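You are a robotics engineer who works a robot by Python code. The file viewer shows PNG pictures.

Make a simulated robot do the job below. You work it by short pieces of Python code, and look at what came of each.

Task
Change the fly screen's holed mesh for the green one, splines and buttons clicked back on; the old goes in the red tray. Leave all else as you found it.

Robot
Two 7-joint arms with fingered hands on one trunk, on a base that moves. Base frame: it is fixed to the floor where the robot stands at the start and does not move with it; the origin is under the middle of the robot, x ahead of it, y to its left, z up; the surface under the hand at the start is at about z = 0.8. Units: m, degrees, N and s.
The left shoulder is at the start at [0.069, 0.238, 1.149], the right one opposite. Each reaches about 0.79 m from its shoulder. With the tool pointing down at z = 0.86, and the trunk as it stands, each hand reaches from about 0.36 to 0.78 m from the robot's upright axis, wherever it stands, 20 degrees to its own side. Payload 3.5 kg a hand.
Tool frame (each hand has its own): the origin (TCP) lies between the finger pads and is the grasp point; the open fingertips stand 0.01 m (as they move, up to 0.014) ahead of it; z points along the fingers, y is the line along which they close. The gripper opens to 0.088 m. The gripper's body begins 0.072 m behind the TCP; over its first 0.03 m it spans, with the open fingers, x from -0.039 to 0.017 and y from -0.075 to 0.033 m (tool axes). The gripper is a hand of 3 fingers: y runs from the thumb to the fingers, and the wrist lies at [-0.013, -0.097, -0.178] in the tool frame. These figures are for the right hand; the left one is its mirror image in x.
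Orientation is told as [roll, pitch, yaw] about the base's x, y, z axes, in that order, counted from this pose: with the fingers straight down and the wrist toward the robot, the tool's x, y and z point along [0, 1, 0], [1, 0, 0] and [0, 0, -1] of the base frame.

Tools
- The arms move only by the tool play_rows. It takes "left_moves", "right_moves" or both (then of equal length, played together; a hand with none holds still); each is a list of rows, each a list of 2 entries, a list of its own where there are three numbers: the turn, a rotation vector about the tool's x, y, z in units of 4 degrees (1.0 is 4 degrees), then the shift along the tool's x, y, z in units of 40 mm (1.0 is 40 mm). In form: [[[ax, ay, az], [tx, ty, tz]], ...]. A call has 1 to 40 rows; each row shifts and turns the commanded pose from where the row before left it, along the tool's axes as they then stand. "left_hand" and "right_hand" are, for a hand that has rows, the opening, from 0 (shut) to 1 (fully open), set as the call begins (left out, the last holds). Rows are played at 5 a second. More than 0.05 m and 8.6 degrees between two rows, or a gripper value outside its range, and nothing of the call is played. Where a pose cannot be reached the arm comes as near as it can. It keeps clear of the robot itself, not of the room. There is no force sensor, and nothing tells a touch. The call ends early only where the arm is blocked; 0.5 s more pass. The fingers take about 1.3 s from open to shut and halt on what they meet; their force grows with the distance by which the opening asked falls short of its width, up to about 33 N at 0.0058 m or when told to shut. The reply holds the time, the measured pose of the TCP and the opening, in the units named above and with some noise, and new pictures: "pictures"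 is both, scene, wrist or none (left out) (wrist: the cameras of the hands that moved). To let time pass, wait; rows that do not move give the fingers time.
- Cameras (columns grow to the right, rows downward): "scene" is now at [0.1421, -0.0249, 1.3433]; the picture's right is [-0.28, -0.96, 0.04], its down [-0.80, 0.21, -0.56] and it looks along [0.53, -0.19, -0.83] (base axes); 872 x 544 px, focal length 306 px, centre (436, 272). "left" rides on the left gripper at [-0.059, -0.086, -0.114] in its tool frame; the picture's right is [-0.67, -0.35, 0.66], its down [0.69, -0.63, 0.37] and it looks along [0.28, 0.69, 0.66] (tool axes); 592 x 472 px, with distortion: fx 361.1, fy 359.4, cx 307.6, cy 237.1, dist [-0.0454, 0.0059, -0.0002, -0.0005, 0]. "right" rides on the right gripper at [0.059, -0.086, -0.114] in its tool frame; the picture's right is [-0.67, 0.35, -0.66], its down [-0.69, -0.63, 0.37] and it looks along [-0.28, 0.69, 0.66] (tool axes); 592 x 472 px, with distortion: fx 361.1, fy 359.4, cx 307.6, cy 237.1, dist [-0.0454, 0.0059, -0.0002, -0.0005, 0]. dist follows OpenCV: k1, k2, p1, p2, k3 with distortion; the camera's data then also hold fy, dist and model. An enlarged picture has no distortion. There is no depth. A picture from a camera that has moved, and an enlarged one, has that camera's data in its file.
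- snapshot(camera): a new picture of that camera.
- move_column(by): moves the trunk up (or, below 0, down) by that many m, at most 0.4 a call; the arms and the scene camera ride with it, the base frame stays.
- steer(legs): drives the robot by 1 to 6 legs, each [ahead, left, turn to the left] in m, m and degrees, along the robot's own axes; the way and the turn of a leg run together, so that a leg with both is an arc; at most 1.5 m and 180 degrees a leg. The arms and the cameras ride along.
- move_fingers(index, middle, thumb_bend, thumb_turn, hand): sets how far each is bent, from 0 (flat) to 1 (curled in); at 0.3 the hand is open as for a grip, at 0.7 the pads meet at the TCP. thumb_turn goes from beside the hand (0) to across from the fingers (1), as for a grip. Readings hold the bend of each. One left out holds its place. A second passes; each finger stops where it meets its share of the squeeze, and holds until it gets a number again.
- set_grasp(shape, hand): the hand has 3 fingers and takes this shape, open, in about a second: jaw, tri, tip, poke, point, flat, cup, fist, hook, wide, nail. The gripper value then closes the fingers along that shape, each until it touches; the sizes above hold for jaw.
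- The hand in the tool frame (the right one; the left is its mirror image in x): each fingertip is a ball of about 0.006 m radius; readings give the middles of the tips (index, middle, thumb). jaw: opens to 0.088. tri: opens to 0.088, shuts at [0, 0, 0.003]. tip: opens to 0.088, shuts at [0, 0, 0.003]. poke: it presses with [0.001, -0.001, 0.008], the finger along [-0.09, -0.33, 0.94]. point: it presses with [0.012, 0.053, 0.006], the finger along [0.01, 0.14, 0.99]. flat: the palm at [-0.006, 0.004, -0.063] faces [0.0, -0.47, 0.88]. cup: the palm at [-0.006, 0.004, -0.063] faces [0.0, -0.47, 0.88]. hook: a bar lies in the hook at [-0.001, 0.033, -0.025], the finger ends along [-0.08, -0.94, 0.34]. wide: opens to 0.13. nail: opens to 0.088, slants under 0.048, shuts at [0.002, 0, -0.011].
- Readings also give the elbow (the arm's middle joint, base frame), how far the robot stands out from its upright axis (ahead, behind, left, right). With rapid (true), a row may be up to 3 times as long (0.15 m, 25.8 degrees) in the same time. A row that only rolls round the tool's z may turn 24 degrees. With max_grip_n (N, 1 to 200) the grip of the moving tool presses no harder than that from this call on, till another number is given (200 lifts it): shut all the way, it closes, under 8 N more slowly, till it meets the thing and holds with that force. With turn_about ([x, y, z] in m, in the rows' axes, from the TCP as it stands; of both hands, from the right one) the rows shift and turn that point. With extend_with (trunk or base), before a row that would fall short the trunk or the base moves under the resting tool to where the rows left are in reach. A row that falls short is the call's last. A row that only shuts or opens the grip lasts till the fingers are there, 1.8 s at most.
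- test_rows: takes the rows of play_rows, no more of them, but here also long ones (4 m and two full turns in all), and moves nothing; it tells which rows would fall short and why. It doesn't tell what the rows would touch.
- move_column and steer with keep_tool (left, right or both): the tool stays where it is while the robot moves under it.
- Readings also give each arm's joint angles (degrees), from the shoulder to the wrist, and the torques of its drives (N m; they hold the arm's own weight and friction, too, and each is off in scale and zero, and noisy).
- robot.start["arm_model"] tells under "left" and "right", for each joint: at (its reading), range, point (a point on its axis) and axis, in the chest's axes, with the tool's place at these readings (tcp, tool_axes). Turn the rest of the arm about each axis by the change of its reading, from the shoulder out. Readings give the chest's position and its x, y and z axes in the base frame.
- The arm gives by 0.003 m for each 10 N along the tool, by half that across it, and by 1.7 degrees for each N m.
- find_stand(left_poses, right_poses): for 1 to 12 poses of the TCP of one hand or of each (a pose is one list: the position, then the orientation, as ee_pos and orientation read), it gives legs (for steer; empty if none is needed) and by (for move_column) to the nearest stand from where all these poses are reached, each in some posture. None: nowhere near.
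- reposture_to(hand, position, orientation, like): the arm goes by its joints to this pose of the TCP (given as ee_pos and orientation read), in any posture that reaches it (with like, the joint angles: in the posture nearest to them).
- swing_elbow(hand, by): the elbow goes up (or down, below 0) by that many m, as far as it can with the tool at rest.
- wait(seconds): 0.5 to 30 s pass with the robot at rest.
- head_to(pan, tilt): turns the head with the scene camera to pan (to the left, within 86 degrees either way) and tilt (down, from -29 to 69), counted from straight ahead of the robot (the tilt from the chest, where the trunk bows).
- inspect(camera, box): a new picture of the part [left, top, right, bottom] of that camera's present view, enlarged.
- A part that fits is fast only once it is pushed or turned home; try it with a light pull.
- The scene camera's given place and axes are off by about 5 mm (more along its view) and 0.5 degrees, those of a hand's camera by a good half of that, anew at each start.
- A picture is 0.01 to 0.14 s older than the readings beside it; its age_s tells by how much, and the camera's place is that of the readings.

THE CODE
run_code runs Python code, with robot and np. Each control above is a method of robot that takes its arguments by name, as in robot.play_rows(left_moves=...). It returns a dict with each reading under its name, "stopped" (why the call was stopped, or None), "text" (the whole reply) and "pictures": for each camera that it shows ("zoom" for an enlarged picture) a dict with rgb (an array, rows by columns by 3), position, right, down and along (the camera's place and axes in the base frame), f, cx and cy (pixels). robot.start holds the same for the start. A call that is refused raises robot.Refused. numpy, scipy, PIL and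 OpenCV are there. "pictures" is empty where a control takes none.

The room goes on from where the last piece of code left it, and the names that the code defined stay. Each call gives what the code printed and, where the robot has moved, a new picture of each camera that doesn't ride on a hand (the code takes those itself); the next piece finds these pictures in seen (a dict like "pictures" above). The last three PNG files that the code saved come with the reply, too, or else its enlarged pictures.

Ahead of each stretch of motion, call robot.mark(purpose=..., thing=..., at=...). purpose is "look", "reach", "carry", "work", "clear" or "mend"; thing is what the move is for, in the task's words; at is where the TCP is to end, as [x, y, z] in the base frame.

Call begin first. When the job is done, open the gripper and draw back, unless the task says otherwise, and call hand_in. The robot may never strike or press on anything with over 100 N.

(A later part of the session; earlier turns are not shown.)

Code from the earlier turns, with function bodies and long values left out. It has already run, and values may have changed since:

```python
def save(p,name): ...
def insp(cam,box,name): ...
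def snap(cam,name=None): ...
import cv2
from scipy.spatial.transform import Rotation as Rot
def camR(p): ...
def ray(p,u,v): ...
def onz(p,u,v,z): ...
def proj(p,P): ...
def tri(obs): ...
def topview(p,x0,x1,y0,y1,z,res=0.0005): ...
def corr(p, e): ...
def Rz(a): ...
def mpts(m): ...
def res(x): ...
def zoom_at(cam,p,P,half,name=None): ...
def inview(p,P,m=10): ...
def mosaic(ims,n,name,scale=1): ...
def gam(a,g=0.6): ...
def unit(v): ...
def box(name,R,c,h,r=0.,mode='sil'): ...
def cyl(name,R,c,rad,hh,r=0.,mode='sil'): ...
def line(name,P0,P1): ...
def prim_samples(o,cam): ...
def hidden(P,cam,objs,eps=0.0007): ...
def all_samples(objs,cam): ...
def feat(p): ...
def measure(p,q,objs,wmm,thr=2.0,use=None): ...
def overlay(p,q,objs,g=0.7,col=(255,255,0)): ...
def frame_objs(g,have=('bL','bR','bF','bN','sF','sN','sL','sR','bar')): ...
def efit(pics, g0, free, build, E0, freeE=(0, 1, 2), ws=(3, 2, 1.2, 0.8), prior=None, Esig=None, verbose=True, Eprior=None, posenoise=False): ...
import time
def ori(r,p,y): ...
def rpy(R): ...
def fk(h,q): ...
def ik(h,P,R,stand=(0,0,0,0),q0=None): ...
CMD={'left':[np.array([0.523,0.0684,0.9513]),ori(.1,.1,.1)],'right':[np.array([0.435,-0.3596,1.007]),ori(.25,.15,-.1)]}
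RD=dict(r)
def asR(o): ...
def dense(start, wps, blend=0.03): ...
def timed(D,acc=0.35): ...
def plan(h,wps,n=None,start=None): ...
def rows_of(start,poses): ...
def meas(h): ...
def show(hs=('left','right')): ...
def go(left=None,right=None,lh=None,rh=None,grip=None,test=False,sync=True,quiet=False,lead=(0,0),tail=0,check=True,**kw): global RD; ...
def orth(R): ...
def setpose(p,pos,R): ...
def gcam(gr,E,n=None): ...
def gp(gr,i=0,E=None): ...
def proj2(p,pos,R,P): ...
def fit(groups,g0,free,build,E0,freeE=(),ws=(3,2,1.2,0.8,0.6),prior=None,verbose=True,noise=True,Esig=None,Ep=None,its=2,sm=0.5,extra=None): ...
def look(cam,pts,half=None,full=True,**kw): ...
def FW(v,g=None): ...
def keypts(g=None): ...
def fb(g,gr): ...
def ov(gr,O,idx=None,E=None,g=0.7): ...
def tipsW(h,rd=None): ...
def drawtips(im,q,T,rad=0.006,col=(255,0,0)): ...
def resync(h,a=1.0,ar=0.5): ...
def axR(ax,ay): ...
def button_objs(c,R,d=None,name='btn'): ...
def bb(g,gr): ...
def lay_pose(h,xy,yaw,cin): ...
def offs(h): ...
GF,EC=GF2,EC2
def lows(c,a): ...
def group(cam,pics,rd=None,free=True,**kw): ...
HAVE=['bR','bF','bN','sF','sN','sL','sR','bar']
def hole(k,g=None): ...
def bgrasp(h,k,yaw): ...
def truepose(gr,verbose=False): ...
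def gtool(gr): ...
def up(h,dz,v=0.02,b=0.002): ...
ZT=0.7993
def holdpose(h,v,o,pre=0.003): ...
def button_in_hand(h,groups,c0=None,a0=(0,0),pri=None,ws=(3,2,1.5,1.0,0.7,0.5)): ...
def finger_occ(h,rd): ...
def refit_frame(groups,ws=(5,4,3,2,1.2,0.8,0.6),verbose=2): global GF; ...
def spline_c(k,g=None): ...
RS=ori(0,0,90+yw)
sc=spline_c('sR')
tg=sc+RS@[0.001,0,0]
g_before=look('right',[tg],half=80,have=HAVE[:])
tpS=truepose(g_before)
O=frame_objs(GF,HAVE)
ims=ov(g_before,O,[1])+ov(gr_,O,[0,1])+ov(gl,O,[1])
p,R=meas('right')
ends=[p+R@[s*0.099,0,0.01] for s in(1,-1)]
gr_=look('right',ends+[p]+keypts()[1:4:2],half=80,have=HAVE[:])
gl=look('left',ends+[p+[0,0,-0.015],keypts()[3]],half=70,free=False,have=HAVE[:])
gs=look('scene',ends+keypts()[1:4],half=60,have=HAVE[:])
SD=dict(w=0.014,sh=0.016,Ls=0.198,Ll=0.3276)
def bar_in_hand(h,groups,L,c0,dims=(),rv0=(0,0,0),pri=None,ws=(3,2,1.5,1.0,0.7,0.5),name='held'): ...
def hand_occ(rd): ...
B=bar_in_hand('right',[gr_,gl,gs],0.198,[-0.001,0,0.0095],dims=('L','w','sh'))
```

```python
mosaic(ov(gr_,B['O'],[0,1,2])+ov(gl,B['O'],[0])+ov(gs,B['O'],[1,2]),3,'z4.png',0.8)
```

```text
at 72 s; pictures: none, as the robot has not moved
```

View /workdir/runs/start0/z4.png

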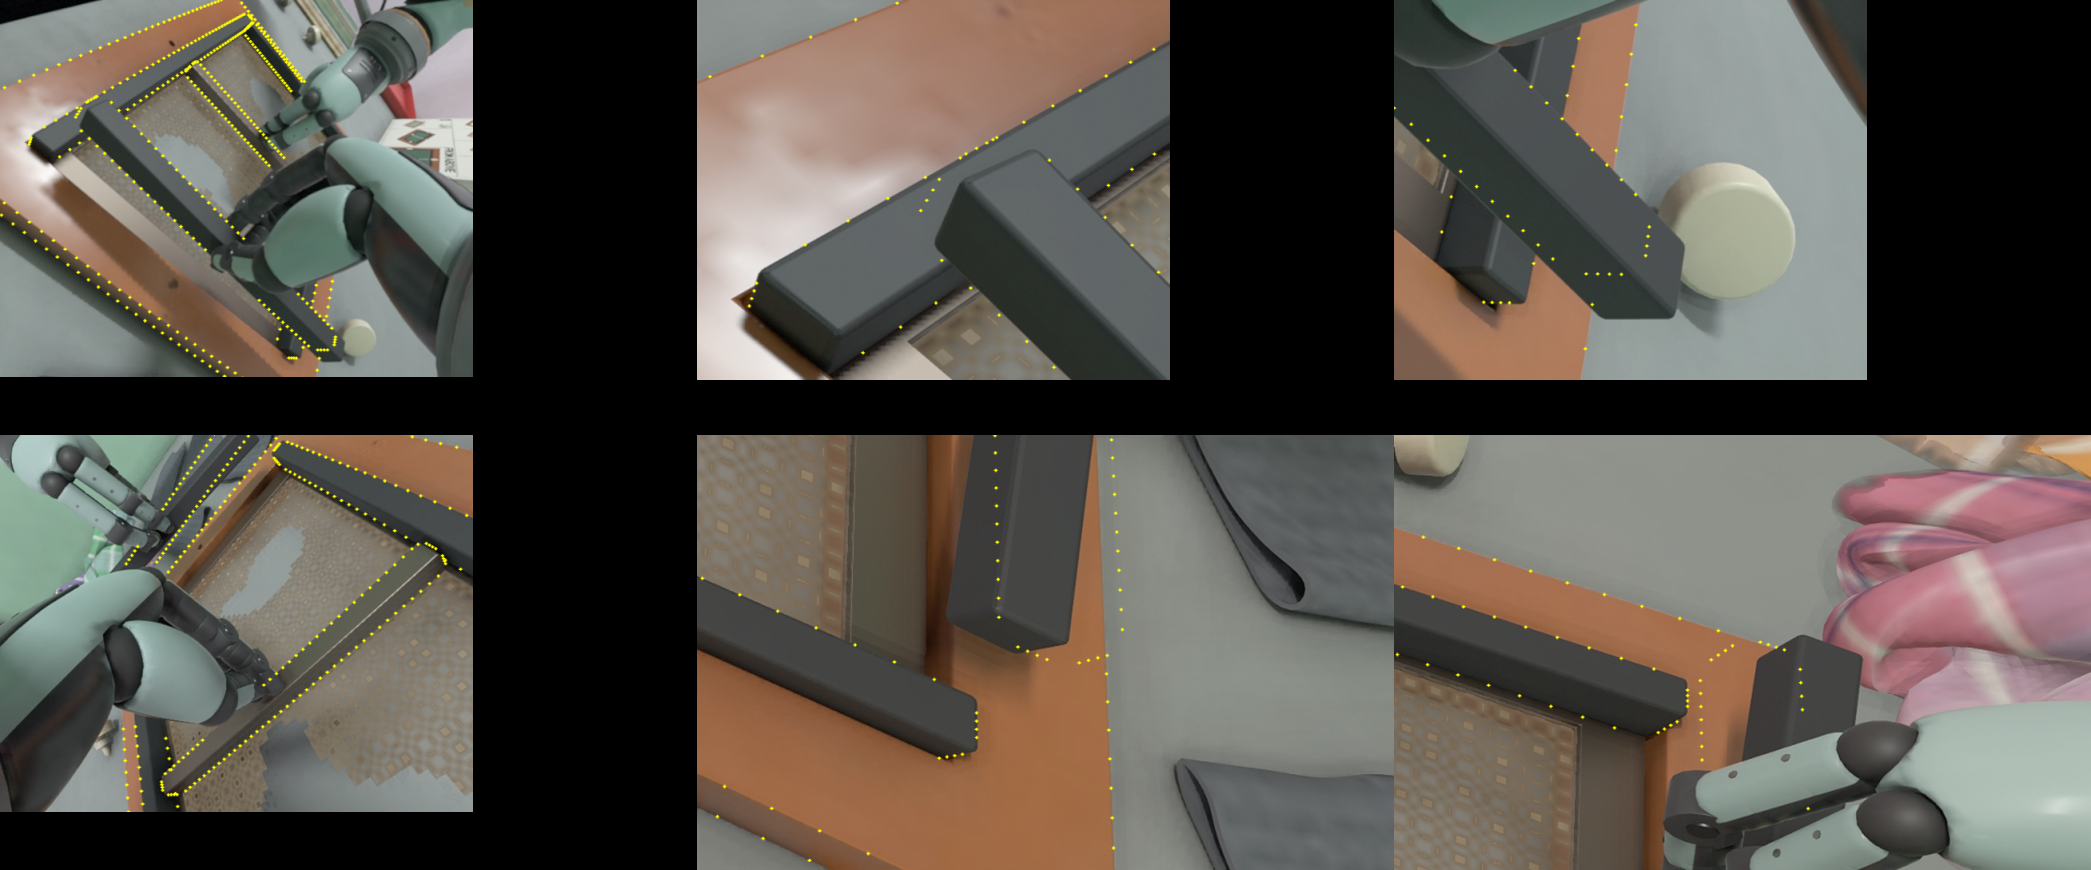

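```python
def gradmap(p,sg):
    key='_g%.1f'%sg
    if key not in p:
        F=cv2.GaussianBlur(feat(p),(0,0),1.0);gx=cv2.Sobel(F,cv2.CV_32F,1,0)/8;gy=cv2.Sobel(F,cv2.CV_32F,0,1)/8
        m=np.sqrt((gx*gx+gy*gy).sum(2));w=np.minimum(m,4)/(m*m+1e-6)
        p[key]=cv2.GaussianBlur(np.stack([(gx*gx).sum(2)*w,(gx*gy).sum(2)*w,(gy*gy).sum(2)*w],2).astype(np.float32),(0,0),sg)
    return p[key]
def coarse(groups,g0,sd,objf,occf,mm=(1.5,1.0,0.5),N=250,seed=0):
    # cross-entropy search on edge strength along the object's outline
    rng=np.random.default_rng(seed);keys=list(sd);mu=np.array([g0[k] for k in keys]);s0=np.array([sd[k] for k in keys]);Cv=np.diag(s0**2);m0=mu.copy()
    pre=[]
    for gr in groups:
        pos,R=gcam(gr,EC);O=objf(g0);P,D,ok,_=all_samples(O,pos);pre.append((gr,pos,R,~hidden(P,pos,occf(gr)),P.mean(0)))
    def score(x,w):
        g=dict(g0);g.update(zip(keys,x));O=objf(g);S=0
        for gr,pos,R,vis,c in pre:
            P,D,ok,_=all_samples(O,pos);ok=ok&vis&((P-pos)@R[:,2]>0.03)
            if ok.sum()==0: continue
            P=P[ok];D=D[ok]
            for p in gr['pics']:
                uv=proj2(p,pos,R,P);H,W=p['rgb'].shape[:2];m=(uv[:,0]>2)&(uv[:,0]<W-2)&(uv[:,1]>2)&(uv[:,1]<H-2)
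                if m.sum()==0: continue
                t=unit(proj2(p,pos,R,P[m]+1e-4*D[m])-uv[m]);T=gradmap(p,max(1.,round(w*p['f']/np.linalg.norm(c-pos)/1000)))[uv[m,1].astype(int),uv[m,0].astype(int)]
                sg=max(1.,round(w*p['f']/np.linalg.norm(c-pos)/1000))
                S+=((T[:,0]*(t[:,1]**2-0.5*t[:,0]**2)-3*T[:,1]*t[:,0]*t[:,1]+T[:,2]*(t[:,0]**2-0.5*t[:,1]**2))*min(sg,4)**0.5).sum()
        return S
    for w in mm:
        for it in range(3):
            X=rng.multivariate_normal(mu,Cv,N);X[0]=mu;sc=np.array([score(x,w) for x in X]);el=X[np.argsort(-sc)[:N//12]]
            Cv=0.8*np.cov((el-el.mean(0)).T)+0.2*np.outer(el.mean(0)-mu,el.mean(0)-mu)+0.1*Cv+np.diag((0.02*s0)**2);mu=el[:8].mean(0)
    g=dict(g0);g.update(zip(keys,mu));return g
def bar_in_hand(h,groups,L,c0,dims=(),rv0=(0,0,0),pri=None,ws=(2.5,1.5,1.0,0.7,0.5),name='held',search=True):
    gr0=[g for g in groups if g['cam']==h][0]
    g0=dict(x=c0[0],y=c0[1],z=c0[2],ax=rv0[0],ay=rv0[1],az=rv0[2],L=L,w=SD['w'],sh=SD['sh'])
    def pose(g): p,R=gtool(gr0);return p+R@[g['x'],g['y'],g['z']],R@Rot.from_rotvec([g['ax'],g['ay'],g['az']]).as_matrix()
    def ob(g): c,R=pose(g);return [box(name,R,c,[g['L']/2,g['w']/2,g['sh']/2],0.0012)]
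    def oc(gr): return finger_occ(h,gr['rd'])+hand_occ(gr['rd'])
    def b2(g,gr): return fb(GF,gr)+ob(g)+oc(gr)
    if search: g0=coarse(groups,g0,dict(x=0.002,y=0.001,z=0.001,ay=0.04,az=0.06),ob,oc)
    pr=dict(x=0.004,y=0.001,z=0.002,ax=0.06,ay=0.06,az=0.06);pr.update(pri or {})
    g,_=fit(groups,g0,['x','y','z','ax','ay','az']+list(dims),b2,EC,ws=ws,prior=pr)
    c,Rb=pose(g);p,R=gtool(gr0)
    print('centre',c,'long axis',Rb[:,0],'up',-Rb[:,2],'true-cmd',np.round((p-CMD[h][0])*1000,1))
    return dict(c=np.array([g['x'],g['y'],g['z']]),R=Rot.from_rotvec([g['ax'],g['ay'],g['az']]).as_matrix(),rv=[g['ax'],g['ay'],g['az']],cw=c,Rw=Rb,g=g,O=b2(g,gr0),tool=(p,R))
t=time.time()
B=bar_in_hand('right',[gr_,gl,gs],0.198,[-0.001,0,0.0095],dims=('L','w','sh'));print(time.time()-t)
mosaic(ov(gr_,B['O'],[0,1,2])+ov(gl,B['O'],[0])+ov(gs,B['O'],[1,2]),3,'zz.png',0.8)
```

```text
n [457, 264, 782] med|e| [0.11, 0.09, 0.14]
x=-0.0010(0.0002) y=-0.0006(0.0001) z=0.0087(0.0001) ax=-0.0014(0.0169) ay=-0.0425(0.0014) az=0.0861(0.0009) L=0.1980(0.0003) w=0.0137(0.0002) sh=0.0159(0.0002)
centre [ 0.5135 -0.2751  0.8624] long axis [-0.9979  0.0508 -0.0409] up [-0.041  -0.0014  0.9992] true-cmd [ 0.1 -0.5  0.2]
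6.945847034454346
at 72 s; pictures: none, as the robot has not moved
```

View /workdir/runs/start0/zz.png

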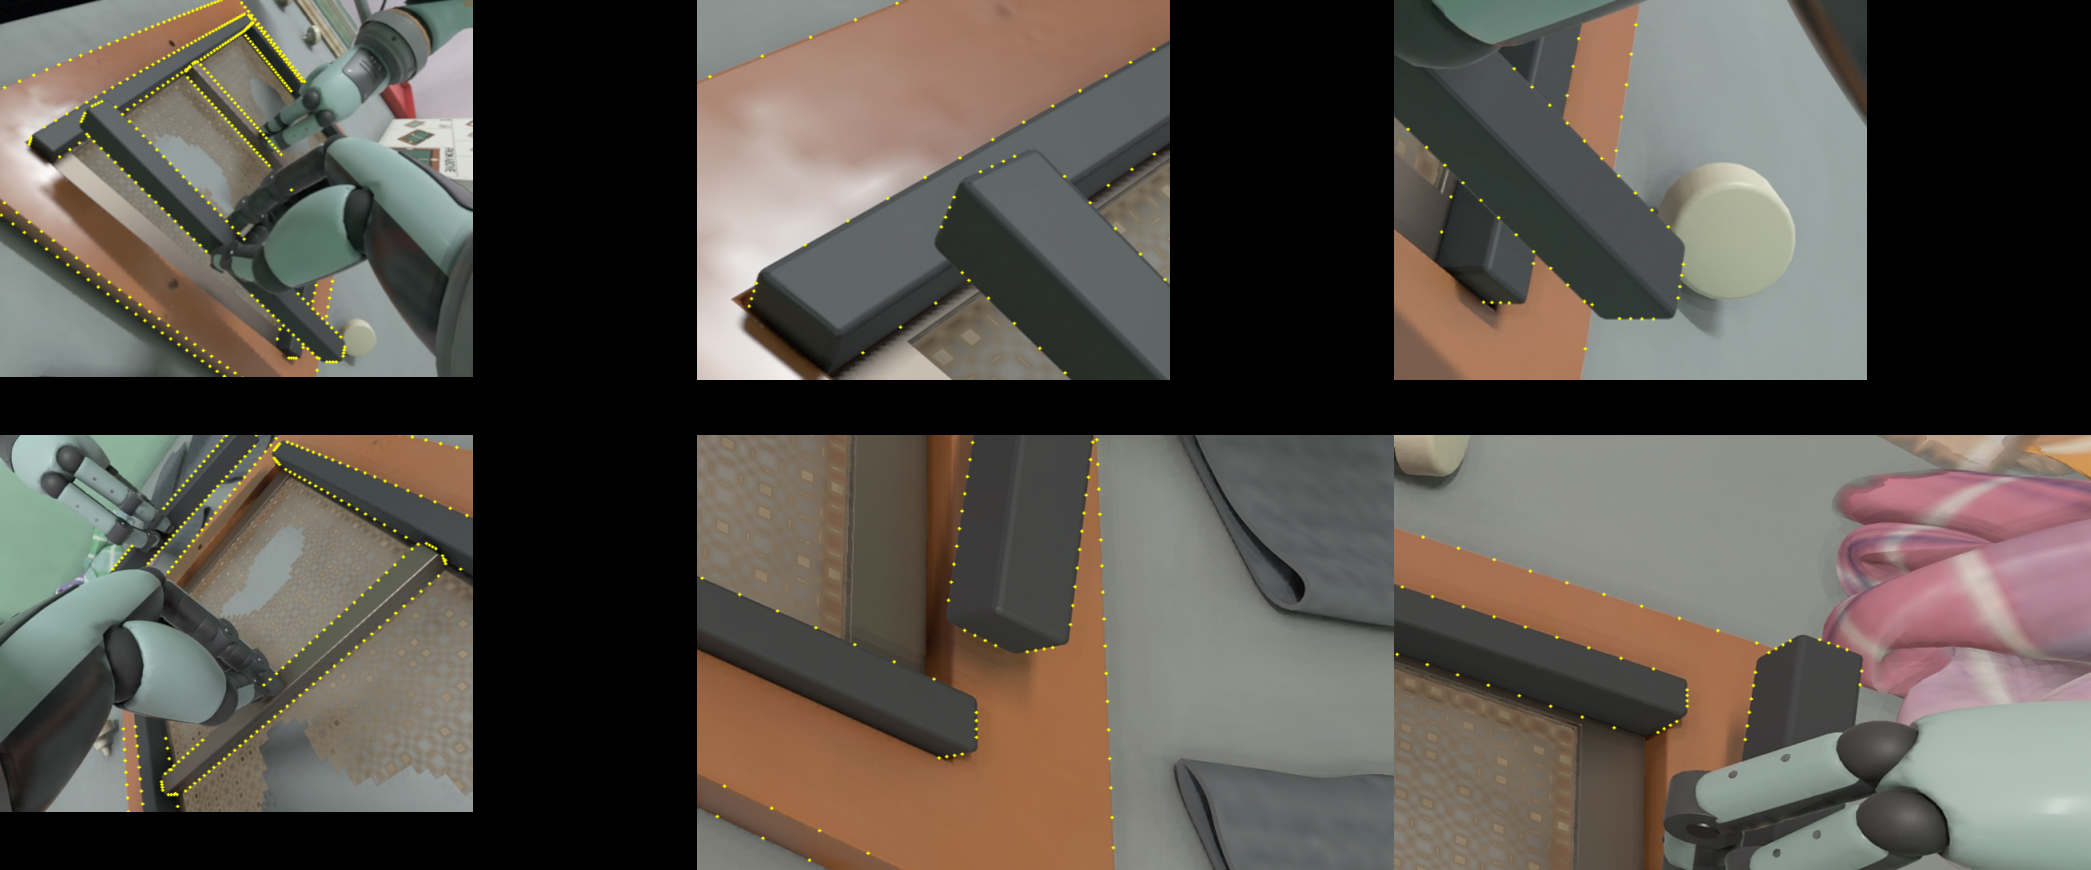

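```python
def hand_for(B,c,Robj): R=Robj@B['R'].T;return np.array(c)-R@B['c'],R
cS=np.array([0.693,-0.072,ZT+0.008-0.0002]);P5,R5=hand_for(B,cS,ori(0,0,2));print(P5,rpy(R5))
yw=np.degrees(GF['yaw']);RL=ori(0,0,-90+yw);scL=spline_c('sL');tgL=scL+RL@[-0.001,0,0];tgL[2]=FW([0,0,0.0108])[2]
robot.mark(purpose='carry',thing='right short spline to the free table; left hand to the left short spline',at=P5.tolist())
go(right=[([0.56,-0.25,0.895],(0,0,70),0.2,0.04),(P5+[-0.015,-0.025,0.07],(0,0,12),0.2,0.03),(P5+[0,0,0.03],R5,0.12,0.012),(P5+[0,0,0.008],R5,0.07,0.003),(P5,R5,0.025)],
   left=[up('left',0.04,0.12,0.02),(tgL+[0,0,0.045],RL,0.22,0.025),(tgL+[0,0,0.005],RL,0.06)],lh=0.36,sync=False,lead=(0,2))
p,R=meas('right');ends=[p+R@[s*0.099,0,0.01] for s in(1,-1)]
gr_=look('right',ends+[p],half=80,have=HAVE[:]);gl=look('left',[tgL]+keypts(),half=80,have=HAVE[:]);gs=look('scene',ends+keypts()[1:4],half=60,have=HAVE[:])
refit_frame([gl,gs,gr_],ws=(3,2,1.2,0.8,0.6))
B=bar_in_hand('right',[gr_,gs,gl],0.198,B['c'],rv0=B['rv'])
tp=gtool(gl);print('left true-cmd',np.round((tp[0]-CMD['left'][0])*1000,1),'spline in tool',tp[1].T@(spline_c('sL')-tp[0]),'height over frame',tp[0][2]-FW([0,0,0])[2])
mosaic(ov(gr_,B['O'],[0,1])+ov(gl,B['O'],[0,1]),2,'z1.png')
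```

```text
[ 0.6935 -0.0713  0.8158] [ 2.4335 -0.0244  6.9314]
t 76.5 rows 19
left pos [0.5002 0.0394 0.8342] rpy [0.1, -0.1, -88.1] err mm [-0.8  0.3 -0.2] deg [-0.1 -0.1 -0.1] w 0.0319 
   q [52.0, 28.6, -38.0, 85.7, 99.4, -88.0, -16.7] elb [0.2927, 0.3267, 0.967] 
   tq [12.49, 2.74, 5.29, 1.02, 0.25, 0.23, 0.16] tips [[-0.005, 0.0218, 0.0027], [0.0096, 0.0217, 0.0025], [0.0005, -0.0221, 0.0019]]
right pos [ 0.6943 -0.0714  0.8152] rpy [2.0, 0.2, 6.6] err mm [ 0.8 -0.1 -0.6] deg [-0.5  0.2 -0.3] w 0.0055 
   q [71.6, 17.9, -51.1, 44.2, 56.0, -60.5, 52.3] elb [0.3496, -0.2412, 1.0352] 
   tq [14.47, 3.35, 3.78, 1.5, 0.13, 0.1, -0.09] tips [[0.005, 0.0094, 0.0042], [-0.0104, 0.0101, 0.0025], [-0.0006, -0.0108, 0.0018]]
n [411, 777, 27] med|e| [0.12, 0.25, 0.02]
cx=0.5070(0.0004) cy=-0.1182(0.0005) yaw=0.0342(0.0012)
left [ 0.05 -0.14 -0.31] [-0.03 -0.02  0.  ]
scene [-0.19  0.07  0.01] [ 0.03  0.06 -0.01]
right [0.32 0.01 0.24] [-0.    0.    0.01]
frame moved mm [-0.3 -0.5] deg 0.01
n [155, 892, 355] med|e| [0.07, 0.21, 0.1]
x=-0.0021(0.0002) y=-0.0006(0.0002) z=0.0087(0.0002) ax=-0.0440(0.0210) ay=-0.0334(0.0040) az=-0.0083(0.0036)
centre [ 0.6937 -0.0733  0.8069] long axis [-0.1232  0.9924  0.0026] up [-0.0408 -0.0076  0.9991] true-cmd [ 0.7 -0.2 -0.2]
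left true-cmd [-0.1 -0.2 -0.2] spline in tool [0.0008 0.0003 0.0141] height over frame 0.015623479782385097
at 76 s; pictures: scene, z1.png
```

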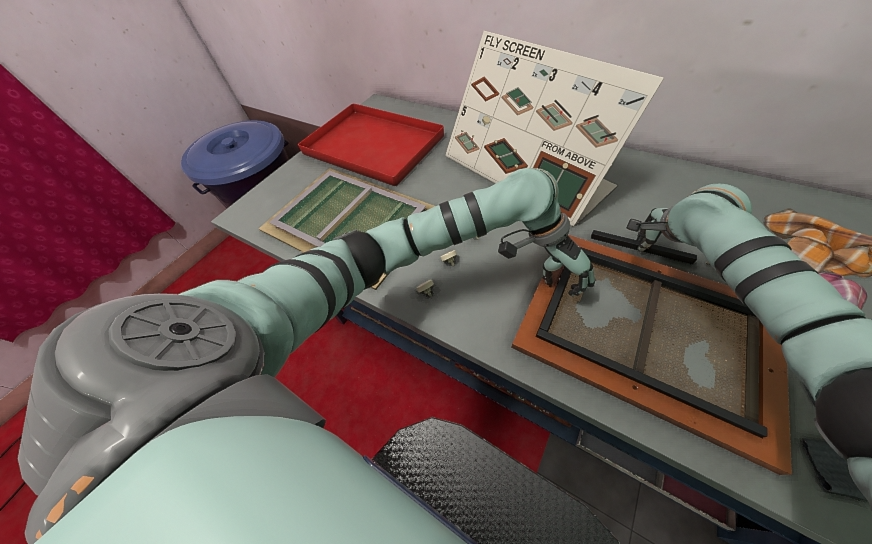

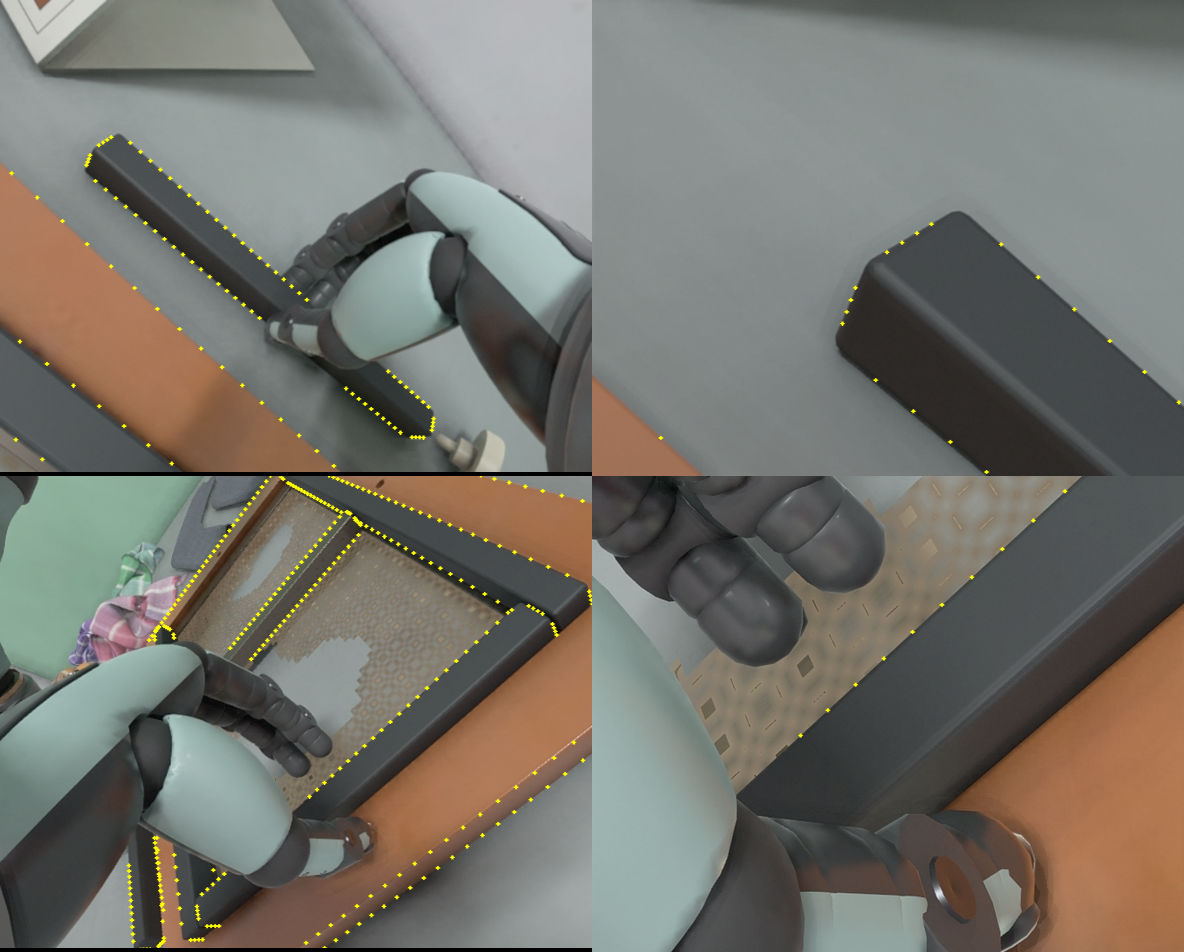

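```python
STORE={'sR':(B['cw'].copy(),B['Rw'].copy())}
p0=CMD['right'][0]
robot.mark(purpose='clear',thing='right short spline, laid on the table',at=(p0+[-0.01,-0.01,0.05]).tolist())
go(right=[(p0+[0,0,0.025],CMD['right'][1],0.1,0.01),(p0+[-0.012,-0.012,0.055],(0,0,14),0.15)],rh=0.36,lead=(0,3),quiet=True)
H,RH=holdpose('right',[0.002,0,GF['barh']],(0,0,91.5))
robot.mark(purpose='reach',thing='left short spline; right hand to the middle bar to hold the screen',at=tgL.tolist())
go(right=[([0.56,-0.135,0.885],(0,0,68),0.2,0.03),(H+[0,0,0.035],RH,0.2,0.015),(H+[0,0,0.01],RH,0.08,0.003),(H,RH,0.025)],left=[(CMD['left'][0]+[0,-0.0002,-0.0047],RL,0.02)],rh=0,lead=(12,0))
robot.mark(purpose='work',thing='left short spline: grip and pull out',at=(tgL+[0,0,0.035]).tolist())
go(left=[],lh=0.0,grip=33,quiet=True);show(['left'])
go(left=[up('left',0.009,0.012)],right=[up('right',-0.003,0.02)],lead=(1,0))
gl=look('left',[tgL],half=80,have=HAVE[:]);gr_=look('right',[tgL],half=120,free=False,have=HAVE[:])
O=frame_objs(GF,HAVE)
mosaic(ov(gl,O)+ov(gr_,O),2,'z1.png')
```

```text
t 83.8 rows 16
left pos [0.5017 0.0388 0.8291] rpy [0.1, -0.1, -88.1] err mm [ 0.7 -0.1 -0.6] deg [-0.1 -0.1 -0.1] w 0.0319 
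   q [51.7, 28.2, -38.1, 84.8, 99.0, -87.5, -17.7] elb [0.2958, 0.3283, 0.969] 
   tq [13.34, 2.74, 5.41, 1.5, 0.26, 0.22, 0.15] tips [[-0.005, 0.0218, 0.0027], [0.0096, 0.0217, 0.0025], [0.0005, -0.0221, 0.0019]]
right pos [ 0.5087 -0.1178  0.8317] rpy [-0.1, 0.3, 91.5] err mm [-0.3  0.3  2.7] deg [-0.3 -0.1  0. ] w 0.0 
   q [53.9, 41.9, -44.2, 84.3, 113.0, -83.0, -30.1] elb [0.292, -0.3837, 1.0048] 
   tq [8.67, 5.52, 3.64, 0.86, -0.16, -0.41, -0.01] tips [[0.0046, -0.0028, 0.0013], [-0.0087, 0.0028, 0.0016], [-0.0019, 0.003, -0.0002]]
left pos [0.5006 0.0382 0.8308] rpy [0.1, -0.1, -88.0] err mm [-0.4 -0.7  1.1] deg [-0.1 -0.1  0. ] w 0.0063 
   q [51.7, 28.2, -38.0, 84.9, 99.0, -87.4, -17.6] elb [0.2958, 0.3283, 0.969] 
   tq [11.8, 4.36, 4.95, 1.15, 0.09, -0.25, 0.2] tips [[-0.0059, 0.0079, 0.0038], [0.0059, 0.0087, 0.0035], [-0.0015, -0.0111, 0.0021]]
t 87.1 rows 6
left pos [0.5011 0.04   0.8387] rpy [0.2, -0.1, -88.1] err mm [ 0.1  1.1 -0. ] deg [-0.1 -0.2 -0.1] w 0.005 
   q [52.4, 28.8, -38.0, 85.7, 99.8, -88.1, -16.5] elb [0.2973, 0.3273, 0.9729] 
   tq [13.25, 3.54, 5.17, 1.51, 0.32, 0.2, 0.25] tips [[-0.0052, 0.0077, 0.0037], [0.0095, 0.0079, 0.0024], [-0.0003, -0.0121, 0.0023]]
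right pos [ 0.5086 -0.1175  0.8315] rpy [-0.2, 0.2, 91.4] err mm [-0.4  0.6  5.5] deg [-0.2 -0.2 -0.1] w 0.0 
   q [53.8, 41.8, -44.1, 84.1, 112.9, -82.9, -30.3] elb [0.292, -0.3837, 1.0048] 
   tq [5.73, 5.53, 1.33, -0.74, -0.78, -0.9, -0.18] tips [[0.0046, -0.0028, 0.0013], [-0.0087, 0.0028, 0.0016], [-0.0007, 0.0029, -0.0004]]
at 87 s; pictures: scene, z1.png
```

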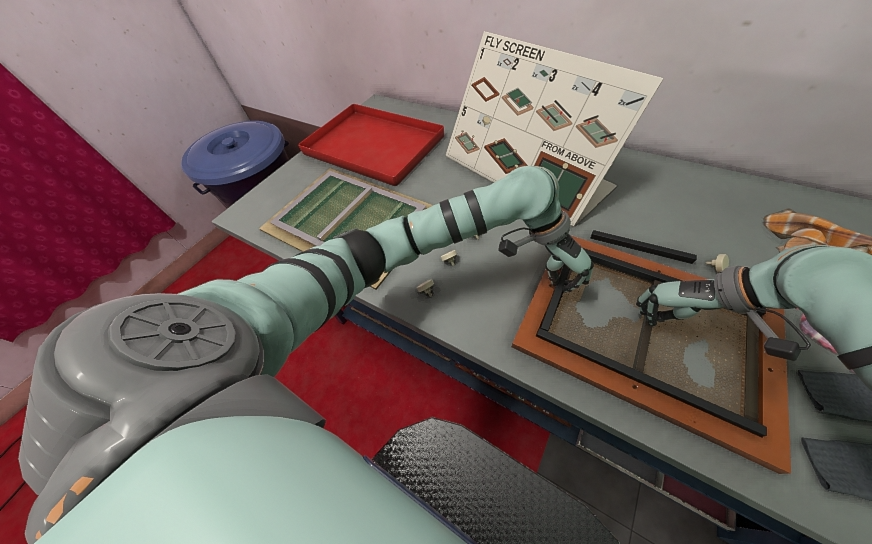

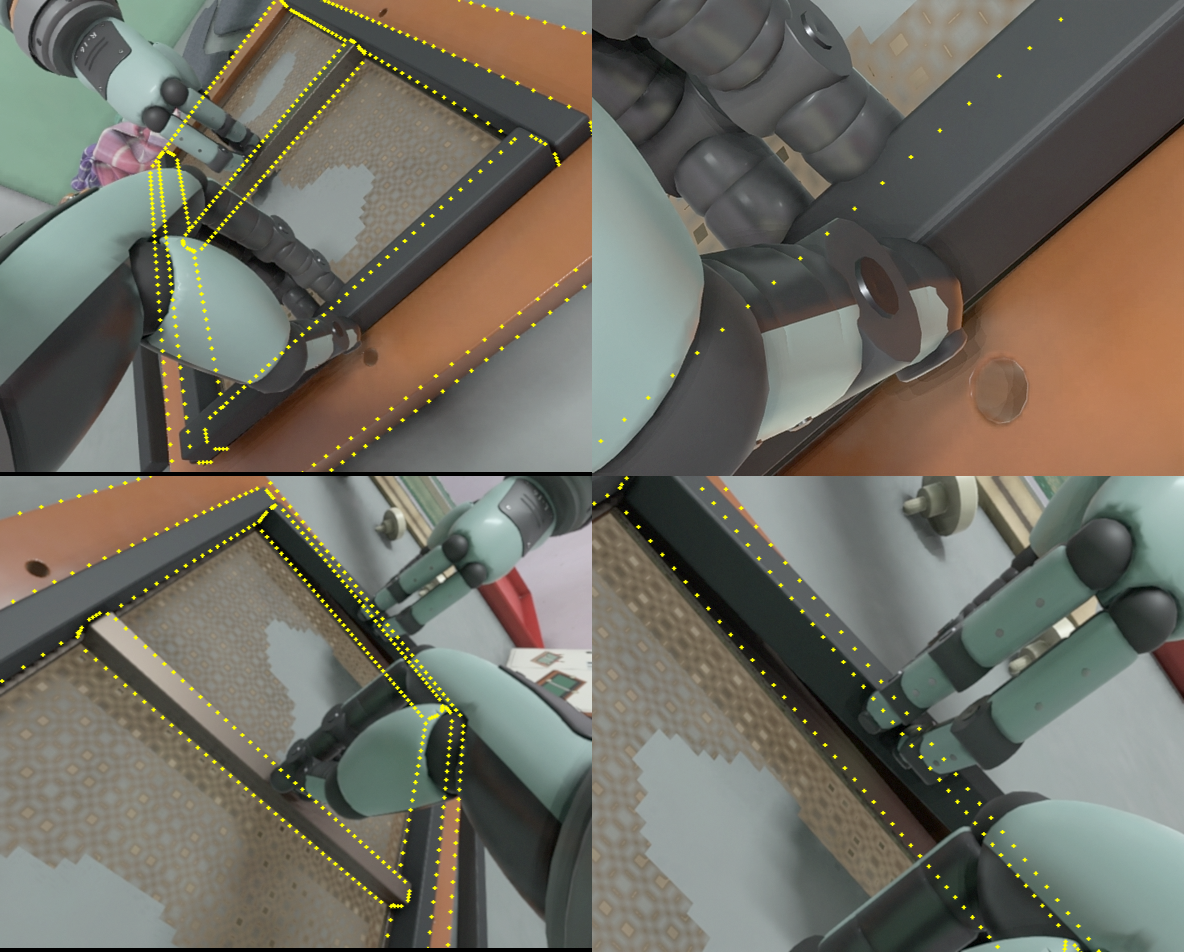

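```python
robot.mark(purpose='carry',thing='left short spline to the free table',at=[0.49,0.118,0.816])
go(left=[up('left',0.008,0.03),up('left',0.033,0.08)],right=[up('right',0.004,0.03)])
HAVE.remove('sL')
def bar_views(h,L,c0x=0,other=True,scene=True,ofree=False):
    p,R=meas(h);ends=[p+R@[c0x+s*L/2,0,0.01] for s in(1,-1)];o='left' if h=='right' else 'right'
    G=[look(h,ends+keypts()[:4],half=80,have=HAVE[:])]
    if other: G.append(look(o,ends+keypts()[:4],half=70,free=ofree,have=HAVE[:]))
    if scene: G.append(look('scene',ends+keypts()[:4],half=60,have=HAVE[:]))
    return G
Gs=bar_views('left',0.198)
refit_frame(Gs,ws=(3,2,1.2,0.8,0.6),verbose=1)
B=bar_in_hand('left',Gs,0.198,[0.001,-0.002,0.0095]);print(np.degrees(B['rv']))
mosaic([ov(g,B['O'],[0])[0] for g in Gs[:2]]+ov(Gs[2],B['O'],[1,2]),2,'z1.png')
```

```text
t 88.4 rows 4
left pos [0.5016 0.0384 0.8734] rpy [0.1, -0.1, -88.0] err mm [ 0.6 -0.5  1.7] deg [-0.1 -0.1  0. ] w 0.0048 
   q [55.5, 31.0, -38.0, 88.6, 103.4, -90.6, -11.8] elb [0.3055, 0.3345, 0.9875] 
   tq [13.09, 2.91, 5.73, 0.88, 0.33, 0.17, 0.15] tips [[-0.0052, 0.0077, 0.0037], [0.0079, 0.0081, 0.0029], [-0.0023, -0.0125, 0.002]]
right pos [ 0.5087 -0.1178  0.8317] rpy [-0.1, 0.3, 91.5] err mm [-0.3  0.3  1.7] deg [-0.3 -0.1  0. ] w 0.0 
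   q [53.8, 42.0, -44.2, 84.4, 113.0, -83.0, -30.1] elb [0.292, -0.3837, 1.0048] 
   tq [8.76, 6.04, 4.16, 0.24, -0.19, -0.4, -0.09] tips [[0.0046, -0.0028, 0.0013], [-0.0087, 0.0028, 0.0016], [-0.0007, 0.0029, -0.0004]]
n [359, 259, 678] med|e| [0.17, 0.17, 0.21]
cx=0.5075(0.0004) cy=-0.1180(0.0004) yaw=0.0350(0.0010)
frame moved mm [0.5 0.2] deg 0.05
n [359, 249, 664] med|e| [0.09, 0.11, 0.2]
x=-0.0001(0.0002) y=-0.0021(0.0001) z=0.0090(0.0001) ax=-0.0220(0.0149) ay=0.0379(0.0018) az=-0.0534(0.0014)
centre [0.5015 0.041  0.8627] long axis [0.9952 0.09   0.0383] up [-0.0405  0.0224  0.9989] true-cmd [ 0.7  0.1 -0. ]
[-1.2627  2.1736 -3.0604]
at 88 s; pictures: scene, z1.png
```

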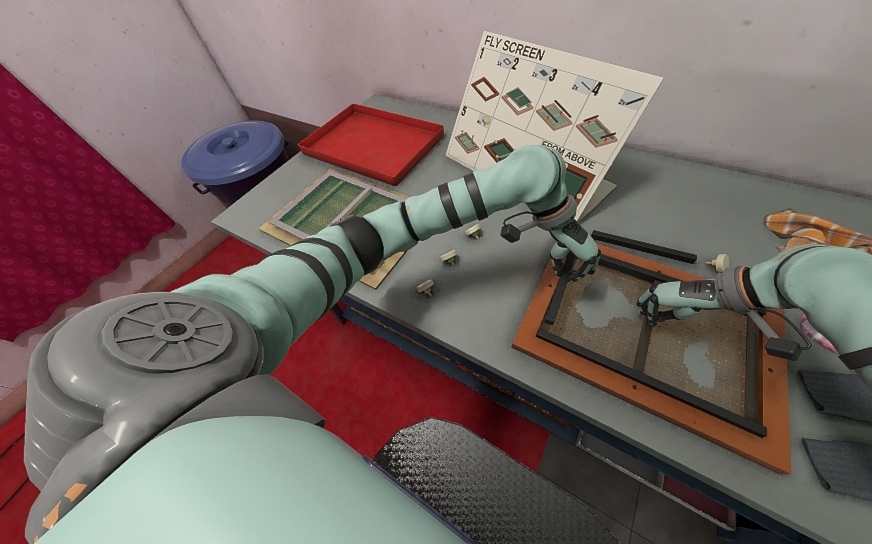

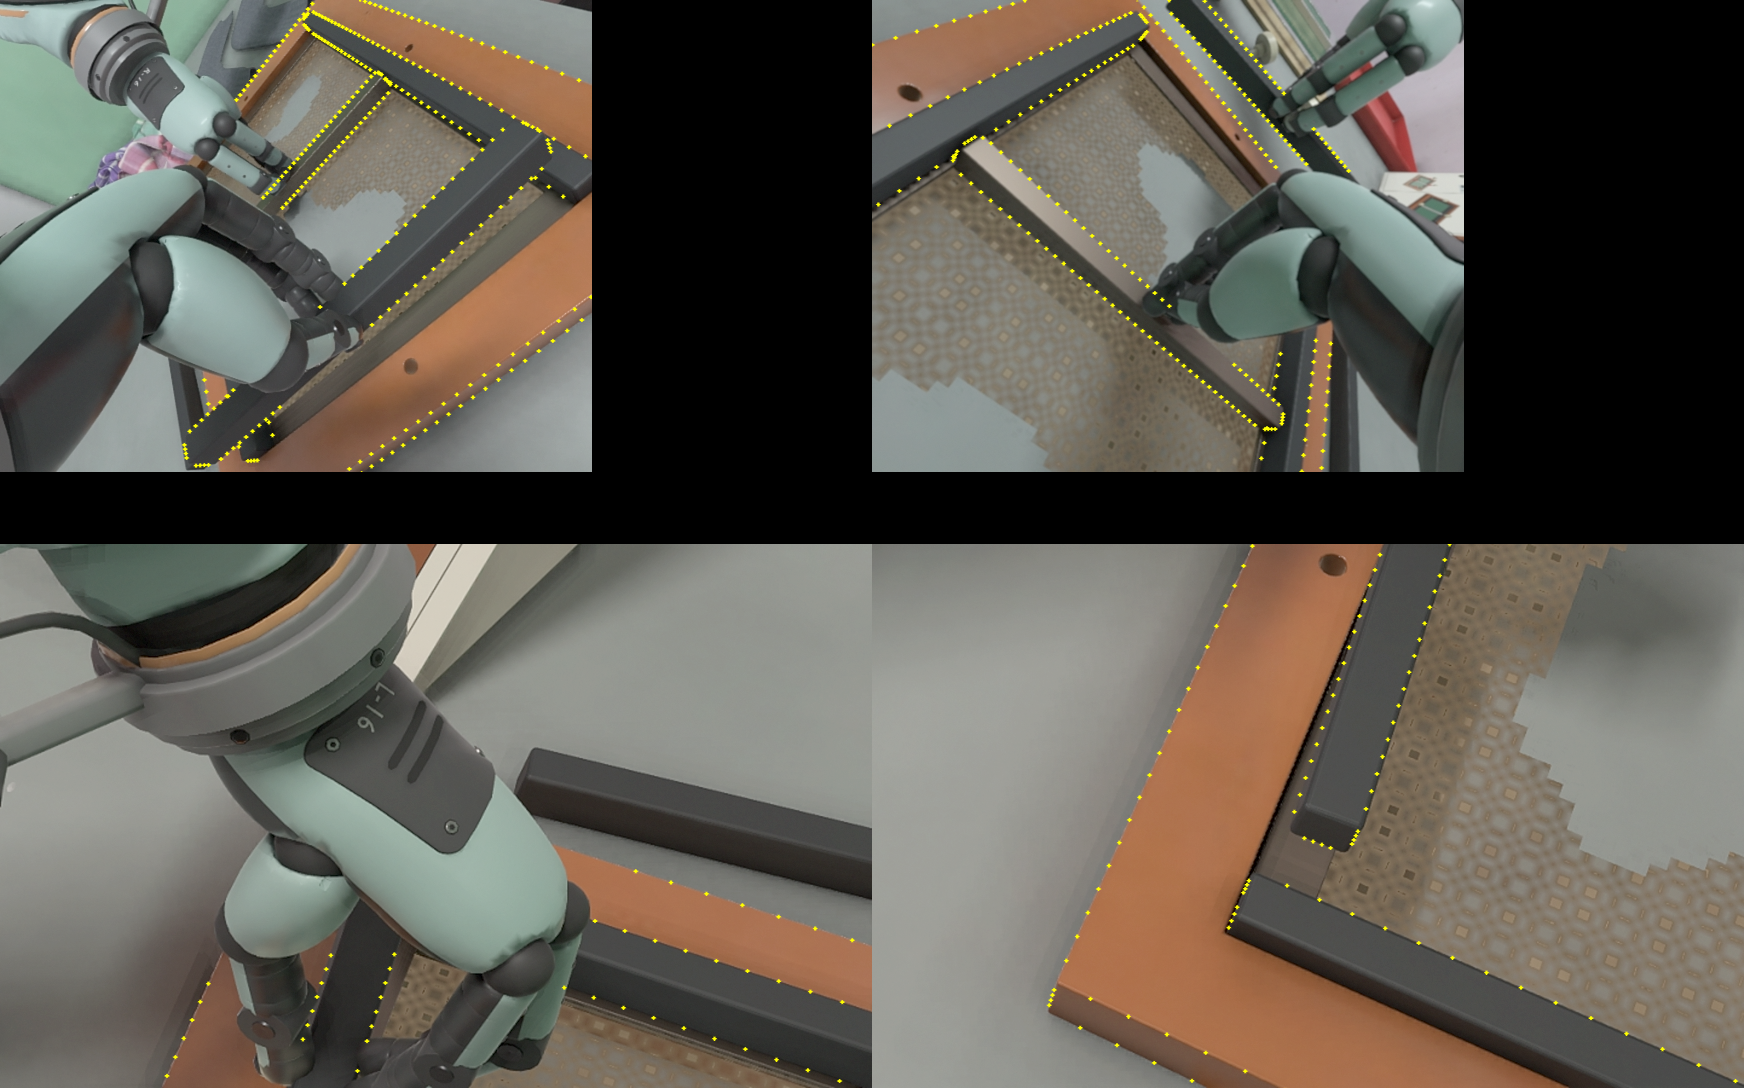

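```python
cS=np.array([0.49,0.119,ZT+0.008-0.0002]);P5,R5=hand_for(B,cS,ori(0,0,-88));print(P5,rpy(R5))
H,RH=holdpose('right',[0.131,-0.11,0],(0,-15,55))
robot.mark(purpose='carry',thing='left short spline to the free table; right hand to the far rim',at=P5.tolist())
go(left=[(P5+[0,0,0.055],R5,0.15,0.025),(P5+[0,0,0.005],R5,0.08)],right=[up('right',0.045,0.12,0.02),(H+[0,0,0.045],RH,0.2,0.025),(H+[0,0,0.008],RH,0.08,0.003),(H,RH,0.025)],sync=False)
Gs=bar_views('left',0.198,other=False)
refit_frame(Gs,ws=(3,2,1.2,0.8,0.6),verbose=1)
B=bar_in_hand('left',Gs,0.198,B['c'],rv0=B['rv']);print(np.degrees(B['rv']))
mosaic(ov(Gs[0],B['O'],[0,1])+ov(Gs[1],B['O'],[1,2]),2,'z1.png')
```

```text
[0.4904 0.1167 0.816 ] [ -2.2066   1.2037 -91.0841]
t 91.8 rows 12
left pos [0.4903 0.1168 0.8216] rpy [-2.2, 1.3, -90.9] err mm [-0.1  0.1  0.6] deg [ 0.1 -0.   0.2] w 0.005 
   q [47.4, 36.7, -34.8, 86.7, 108.7, -93.4, -23.8] elb [0.2728, 0.3707, 0.9694] 
   tq [11.99, 5.06, 5.81, 1.71, 0.34, 0.19, 0.16] tips [[-0.0054, 0.0074, 0.0039], [0.0082, 0.0107, 0.003], [0.0019, -0.0118, 0.0008]]
right pos [ 0.6417 -0.224   0.828 ] rpy [-0.2, -15.2, 54.8] err mm [-0.1 -0.   3.5] deg [ 0.1 -0.3 -0.3] w 0.0 
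   q [51.1, 40.1, -28.8, 58.4, 110.0, -62.3, -40.1] elb [0.2845, -0.3842, 0.9959] 
   tq [8.62, 6.68, 2.75, 0.68, -0.37, -0.51, -0.12] tips [[0.0046, -0.0028, 0.0013], [-0.0094, 0.0026, 0.0019], [-0.0009, 0.0025, 0.0006]]
n [459, 744] med|e| [0.16, 0.16]
cx=0.5078(0.0005) cy=-0.1184(0.0005) yaw=0.0355(0.0012)
frame moved mm [ 0.3 -0.4] deg 0.03
n [485, 859] med|e| [0.13, 0.19]
x=-0.0018(0.0004) y=-0.0042(0.0001) z=0.0063(0.0002) ax=0.0360(0.0215) ay=0.0081(0.0027) az=0.0564(0.0017)
centre [0.4889 0.121  0.8147] long axis [ 0.997  -0.071  -0.0324] up [ 0.0283 -0.0578  0.9979] true-cmd [ 0.5 -0.1 -0.1]
[2.0654 0.4654 3.2286]
at 92 s; pictures: scene, z1.png
```

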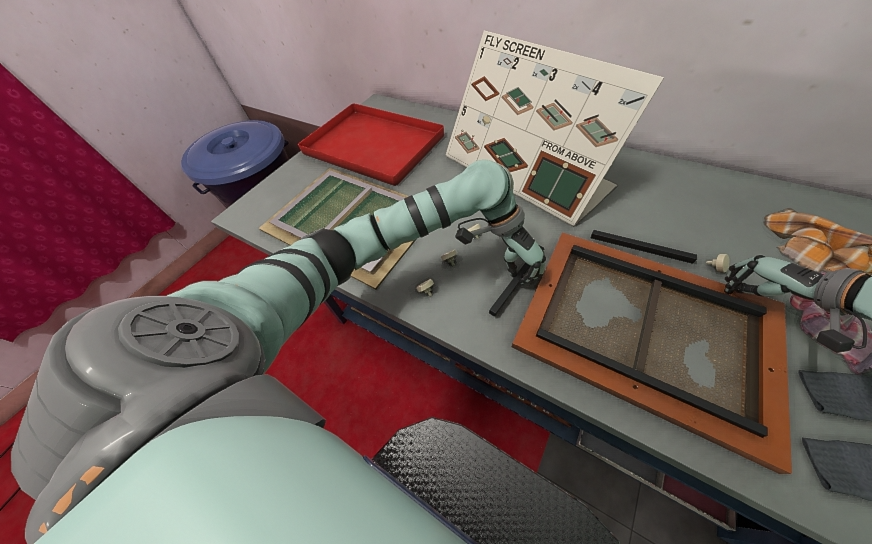

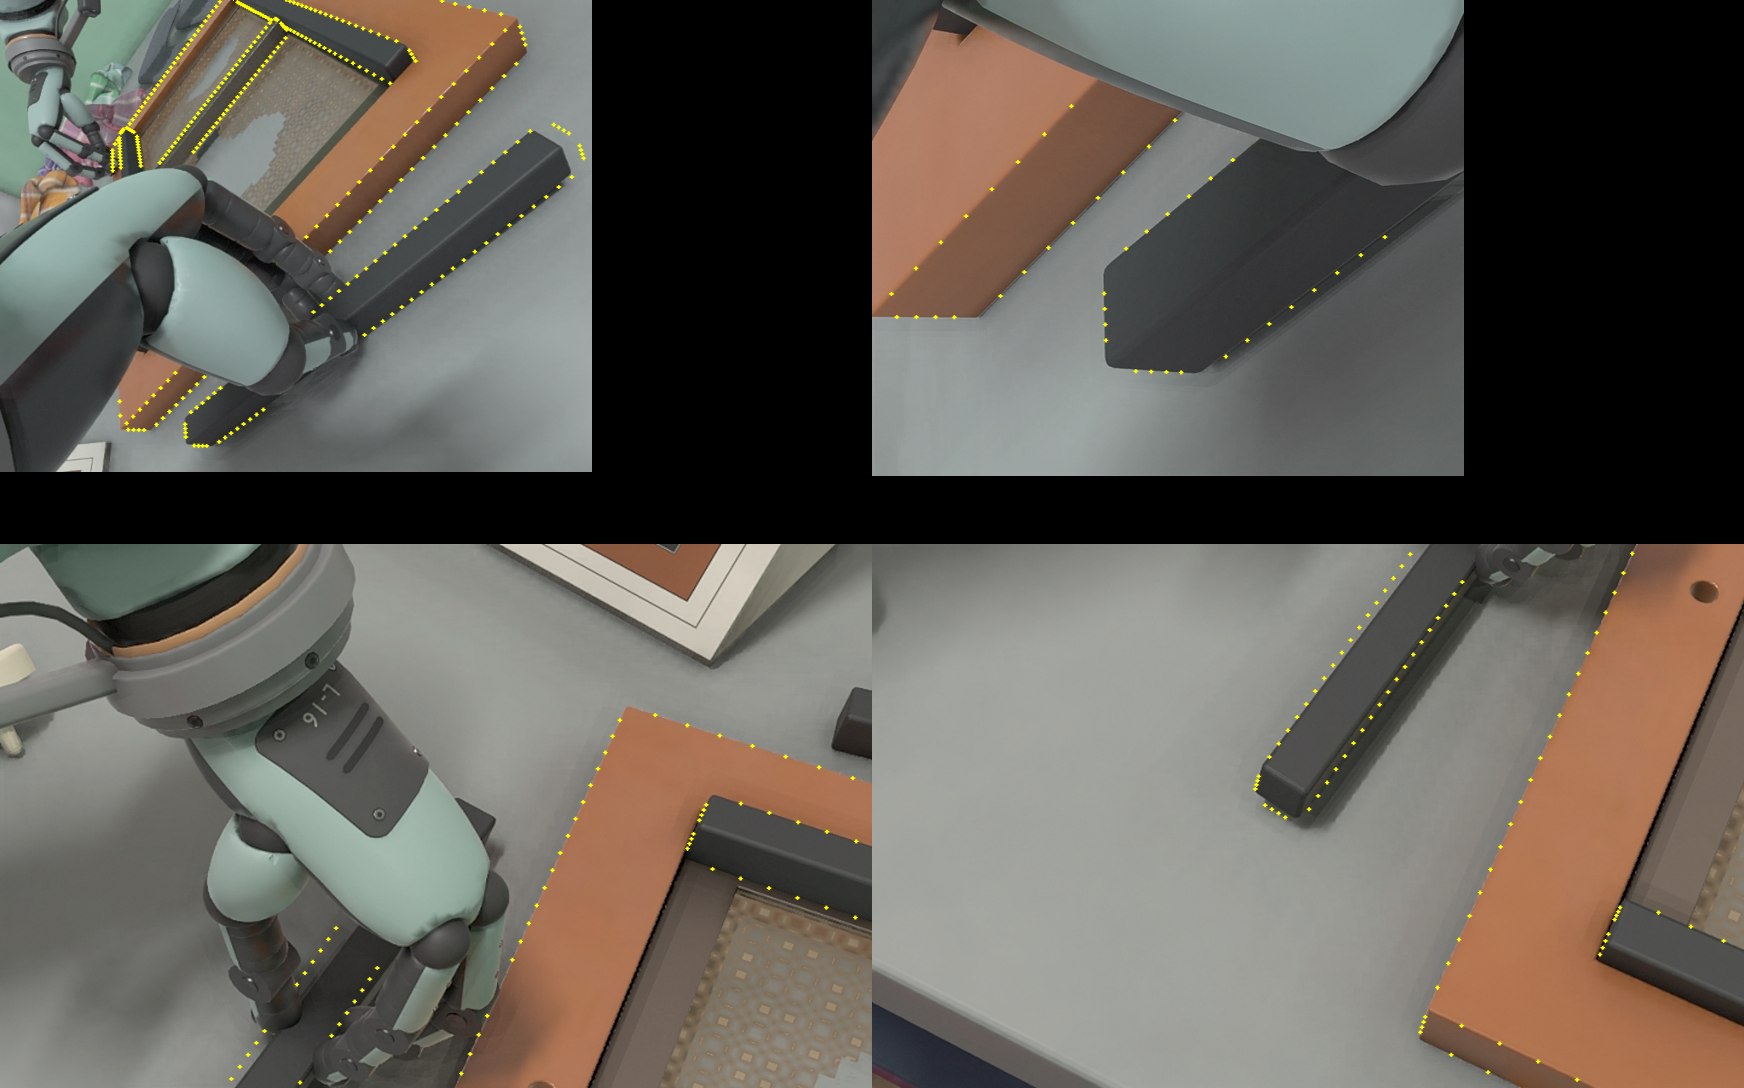

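```python
go(left=[],lh=0.125);print(RD['left_bend'])
Gs=bar_views('left',0.198,other=False)
refit_frame(Gs,ws=(3,2,1.2,0.8,0.6),verbose=1)
B=bar_in_hand('left',Gs,0.198,[0.001,-0.0015,0.009],rv0=[0,0.03,0.03]);print(np.degrees(B['rv']))
mosaic(ov(Gs[0],B['O'],[0,1])+ov(Gs[1],B['O'],[1,2]),2,'z1.png')
```

```text
t 92.9 rows 1
left pos [0.4903 0.1167 0.8217] rpy [-2.2, 1.3, -90.9] err mm [-0.1 -0.   0.7] deg [ 0.1 -0.   0.2] w 0.012 
   q [47.4, 36.7, -34.8, 86.8, 108.7, -93.4, -23.7] elb [0.2728, 0.3707, 0.9694] 
   tq [12.26, 4.76, 5.12, 1.18, 0.28, 0.24, 0.15] tips [[-0.0048, 0.0081, 0.0042], [0.0088, 0.0098, 0.0021], [0.0013, -0.0129, 0.0017]]
[0.67, 0.66, 0.62, 1.0]
n [446, 739] med|e| [0.15, 0.15]
cx=0.5078(0.0005) cy=-0.1183(0.0005) yaw=0.0355(0.0012)
frame moved mm [-0.   0.1] deg 0.0
n [491, 864] med|e| [0.12, 0.14]
x=0.0012(0.0002) y=-0.0018(0.0001) z=0.0097(0.0002) ax=0.0492(0.0144) ay=0.0044(0.0026) az=0.0933(0.0014)
centre [0.4918 0.1187 0.8114] long axis [ 0.9934 -0.1079 -0.038 ] up [ 0.0304 -0.0709  0.997 ] true-cmd [ 0.5 -0.   0.1]
[2.8201 0.2521 5.3428]
at 93 s; pictures: scene, z1.png
```

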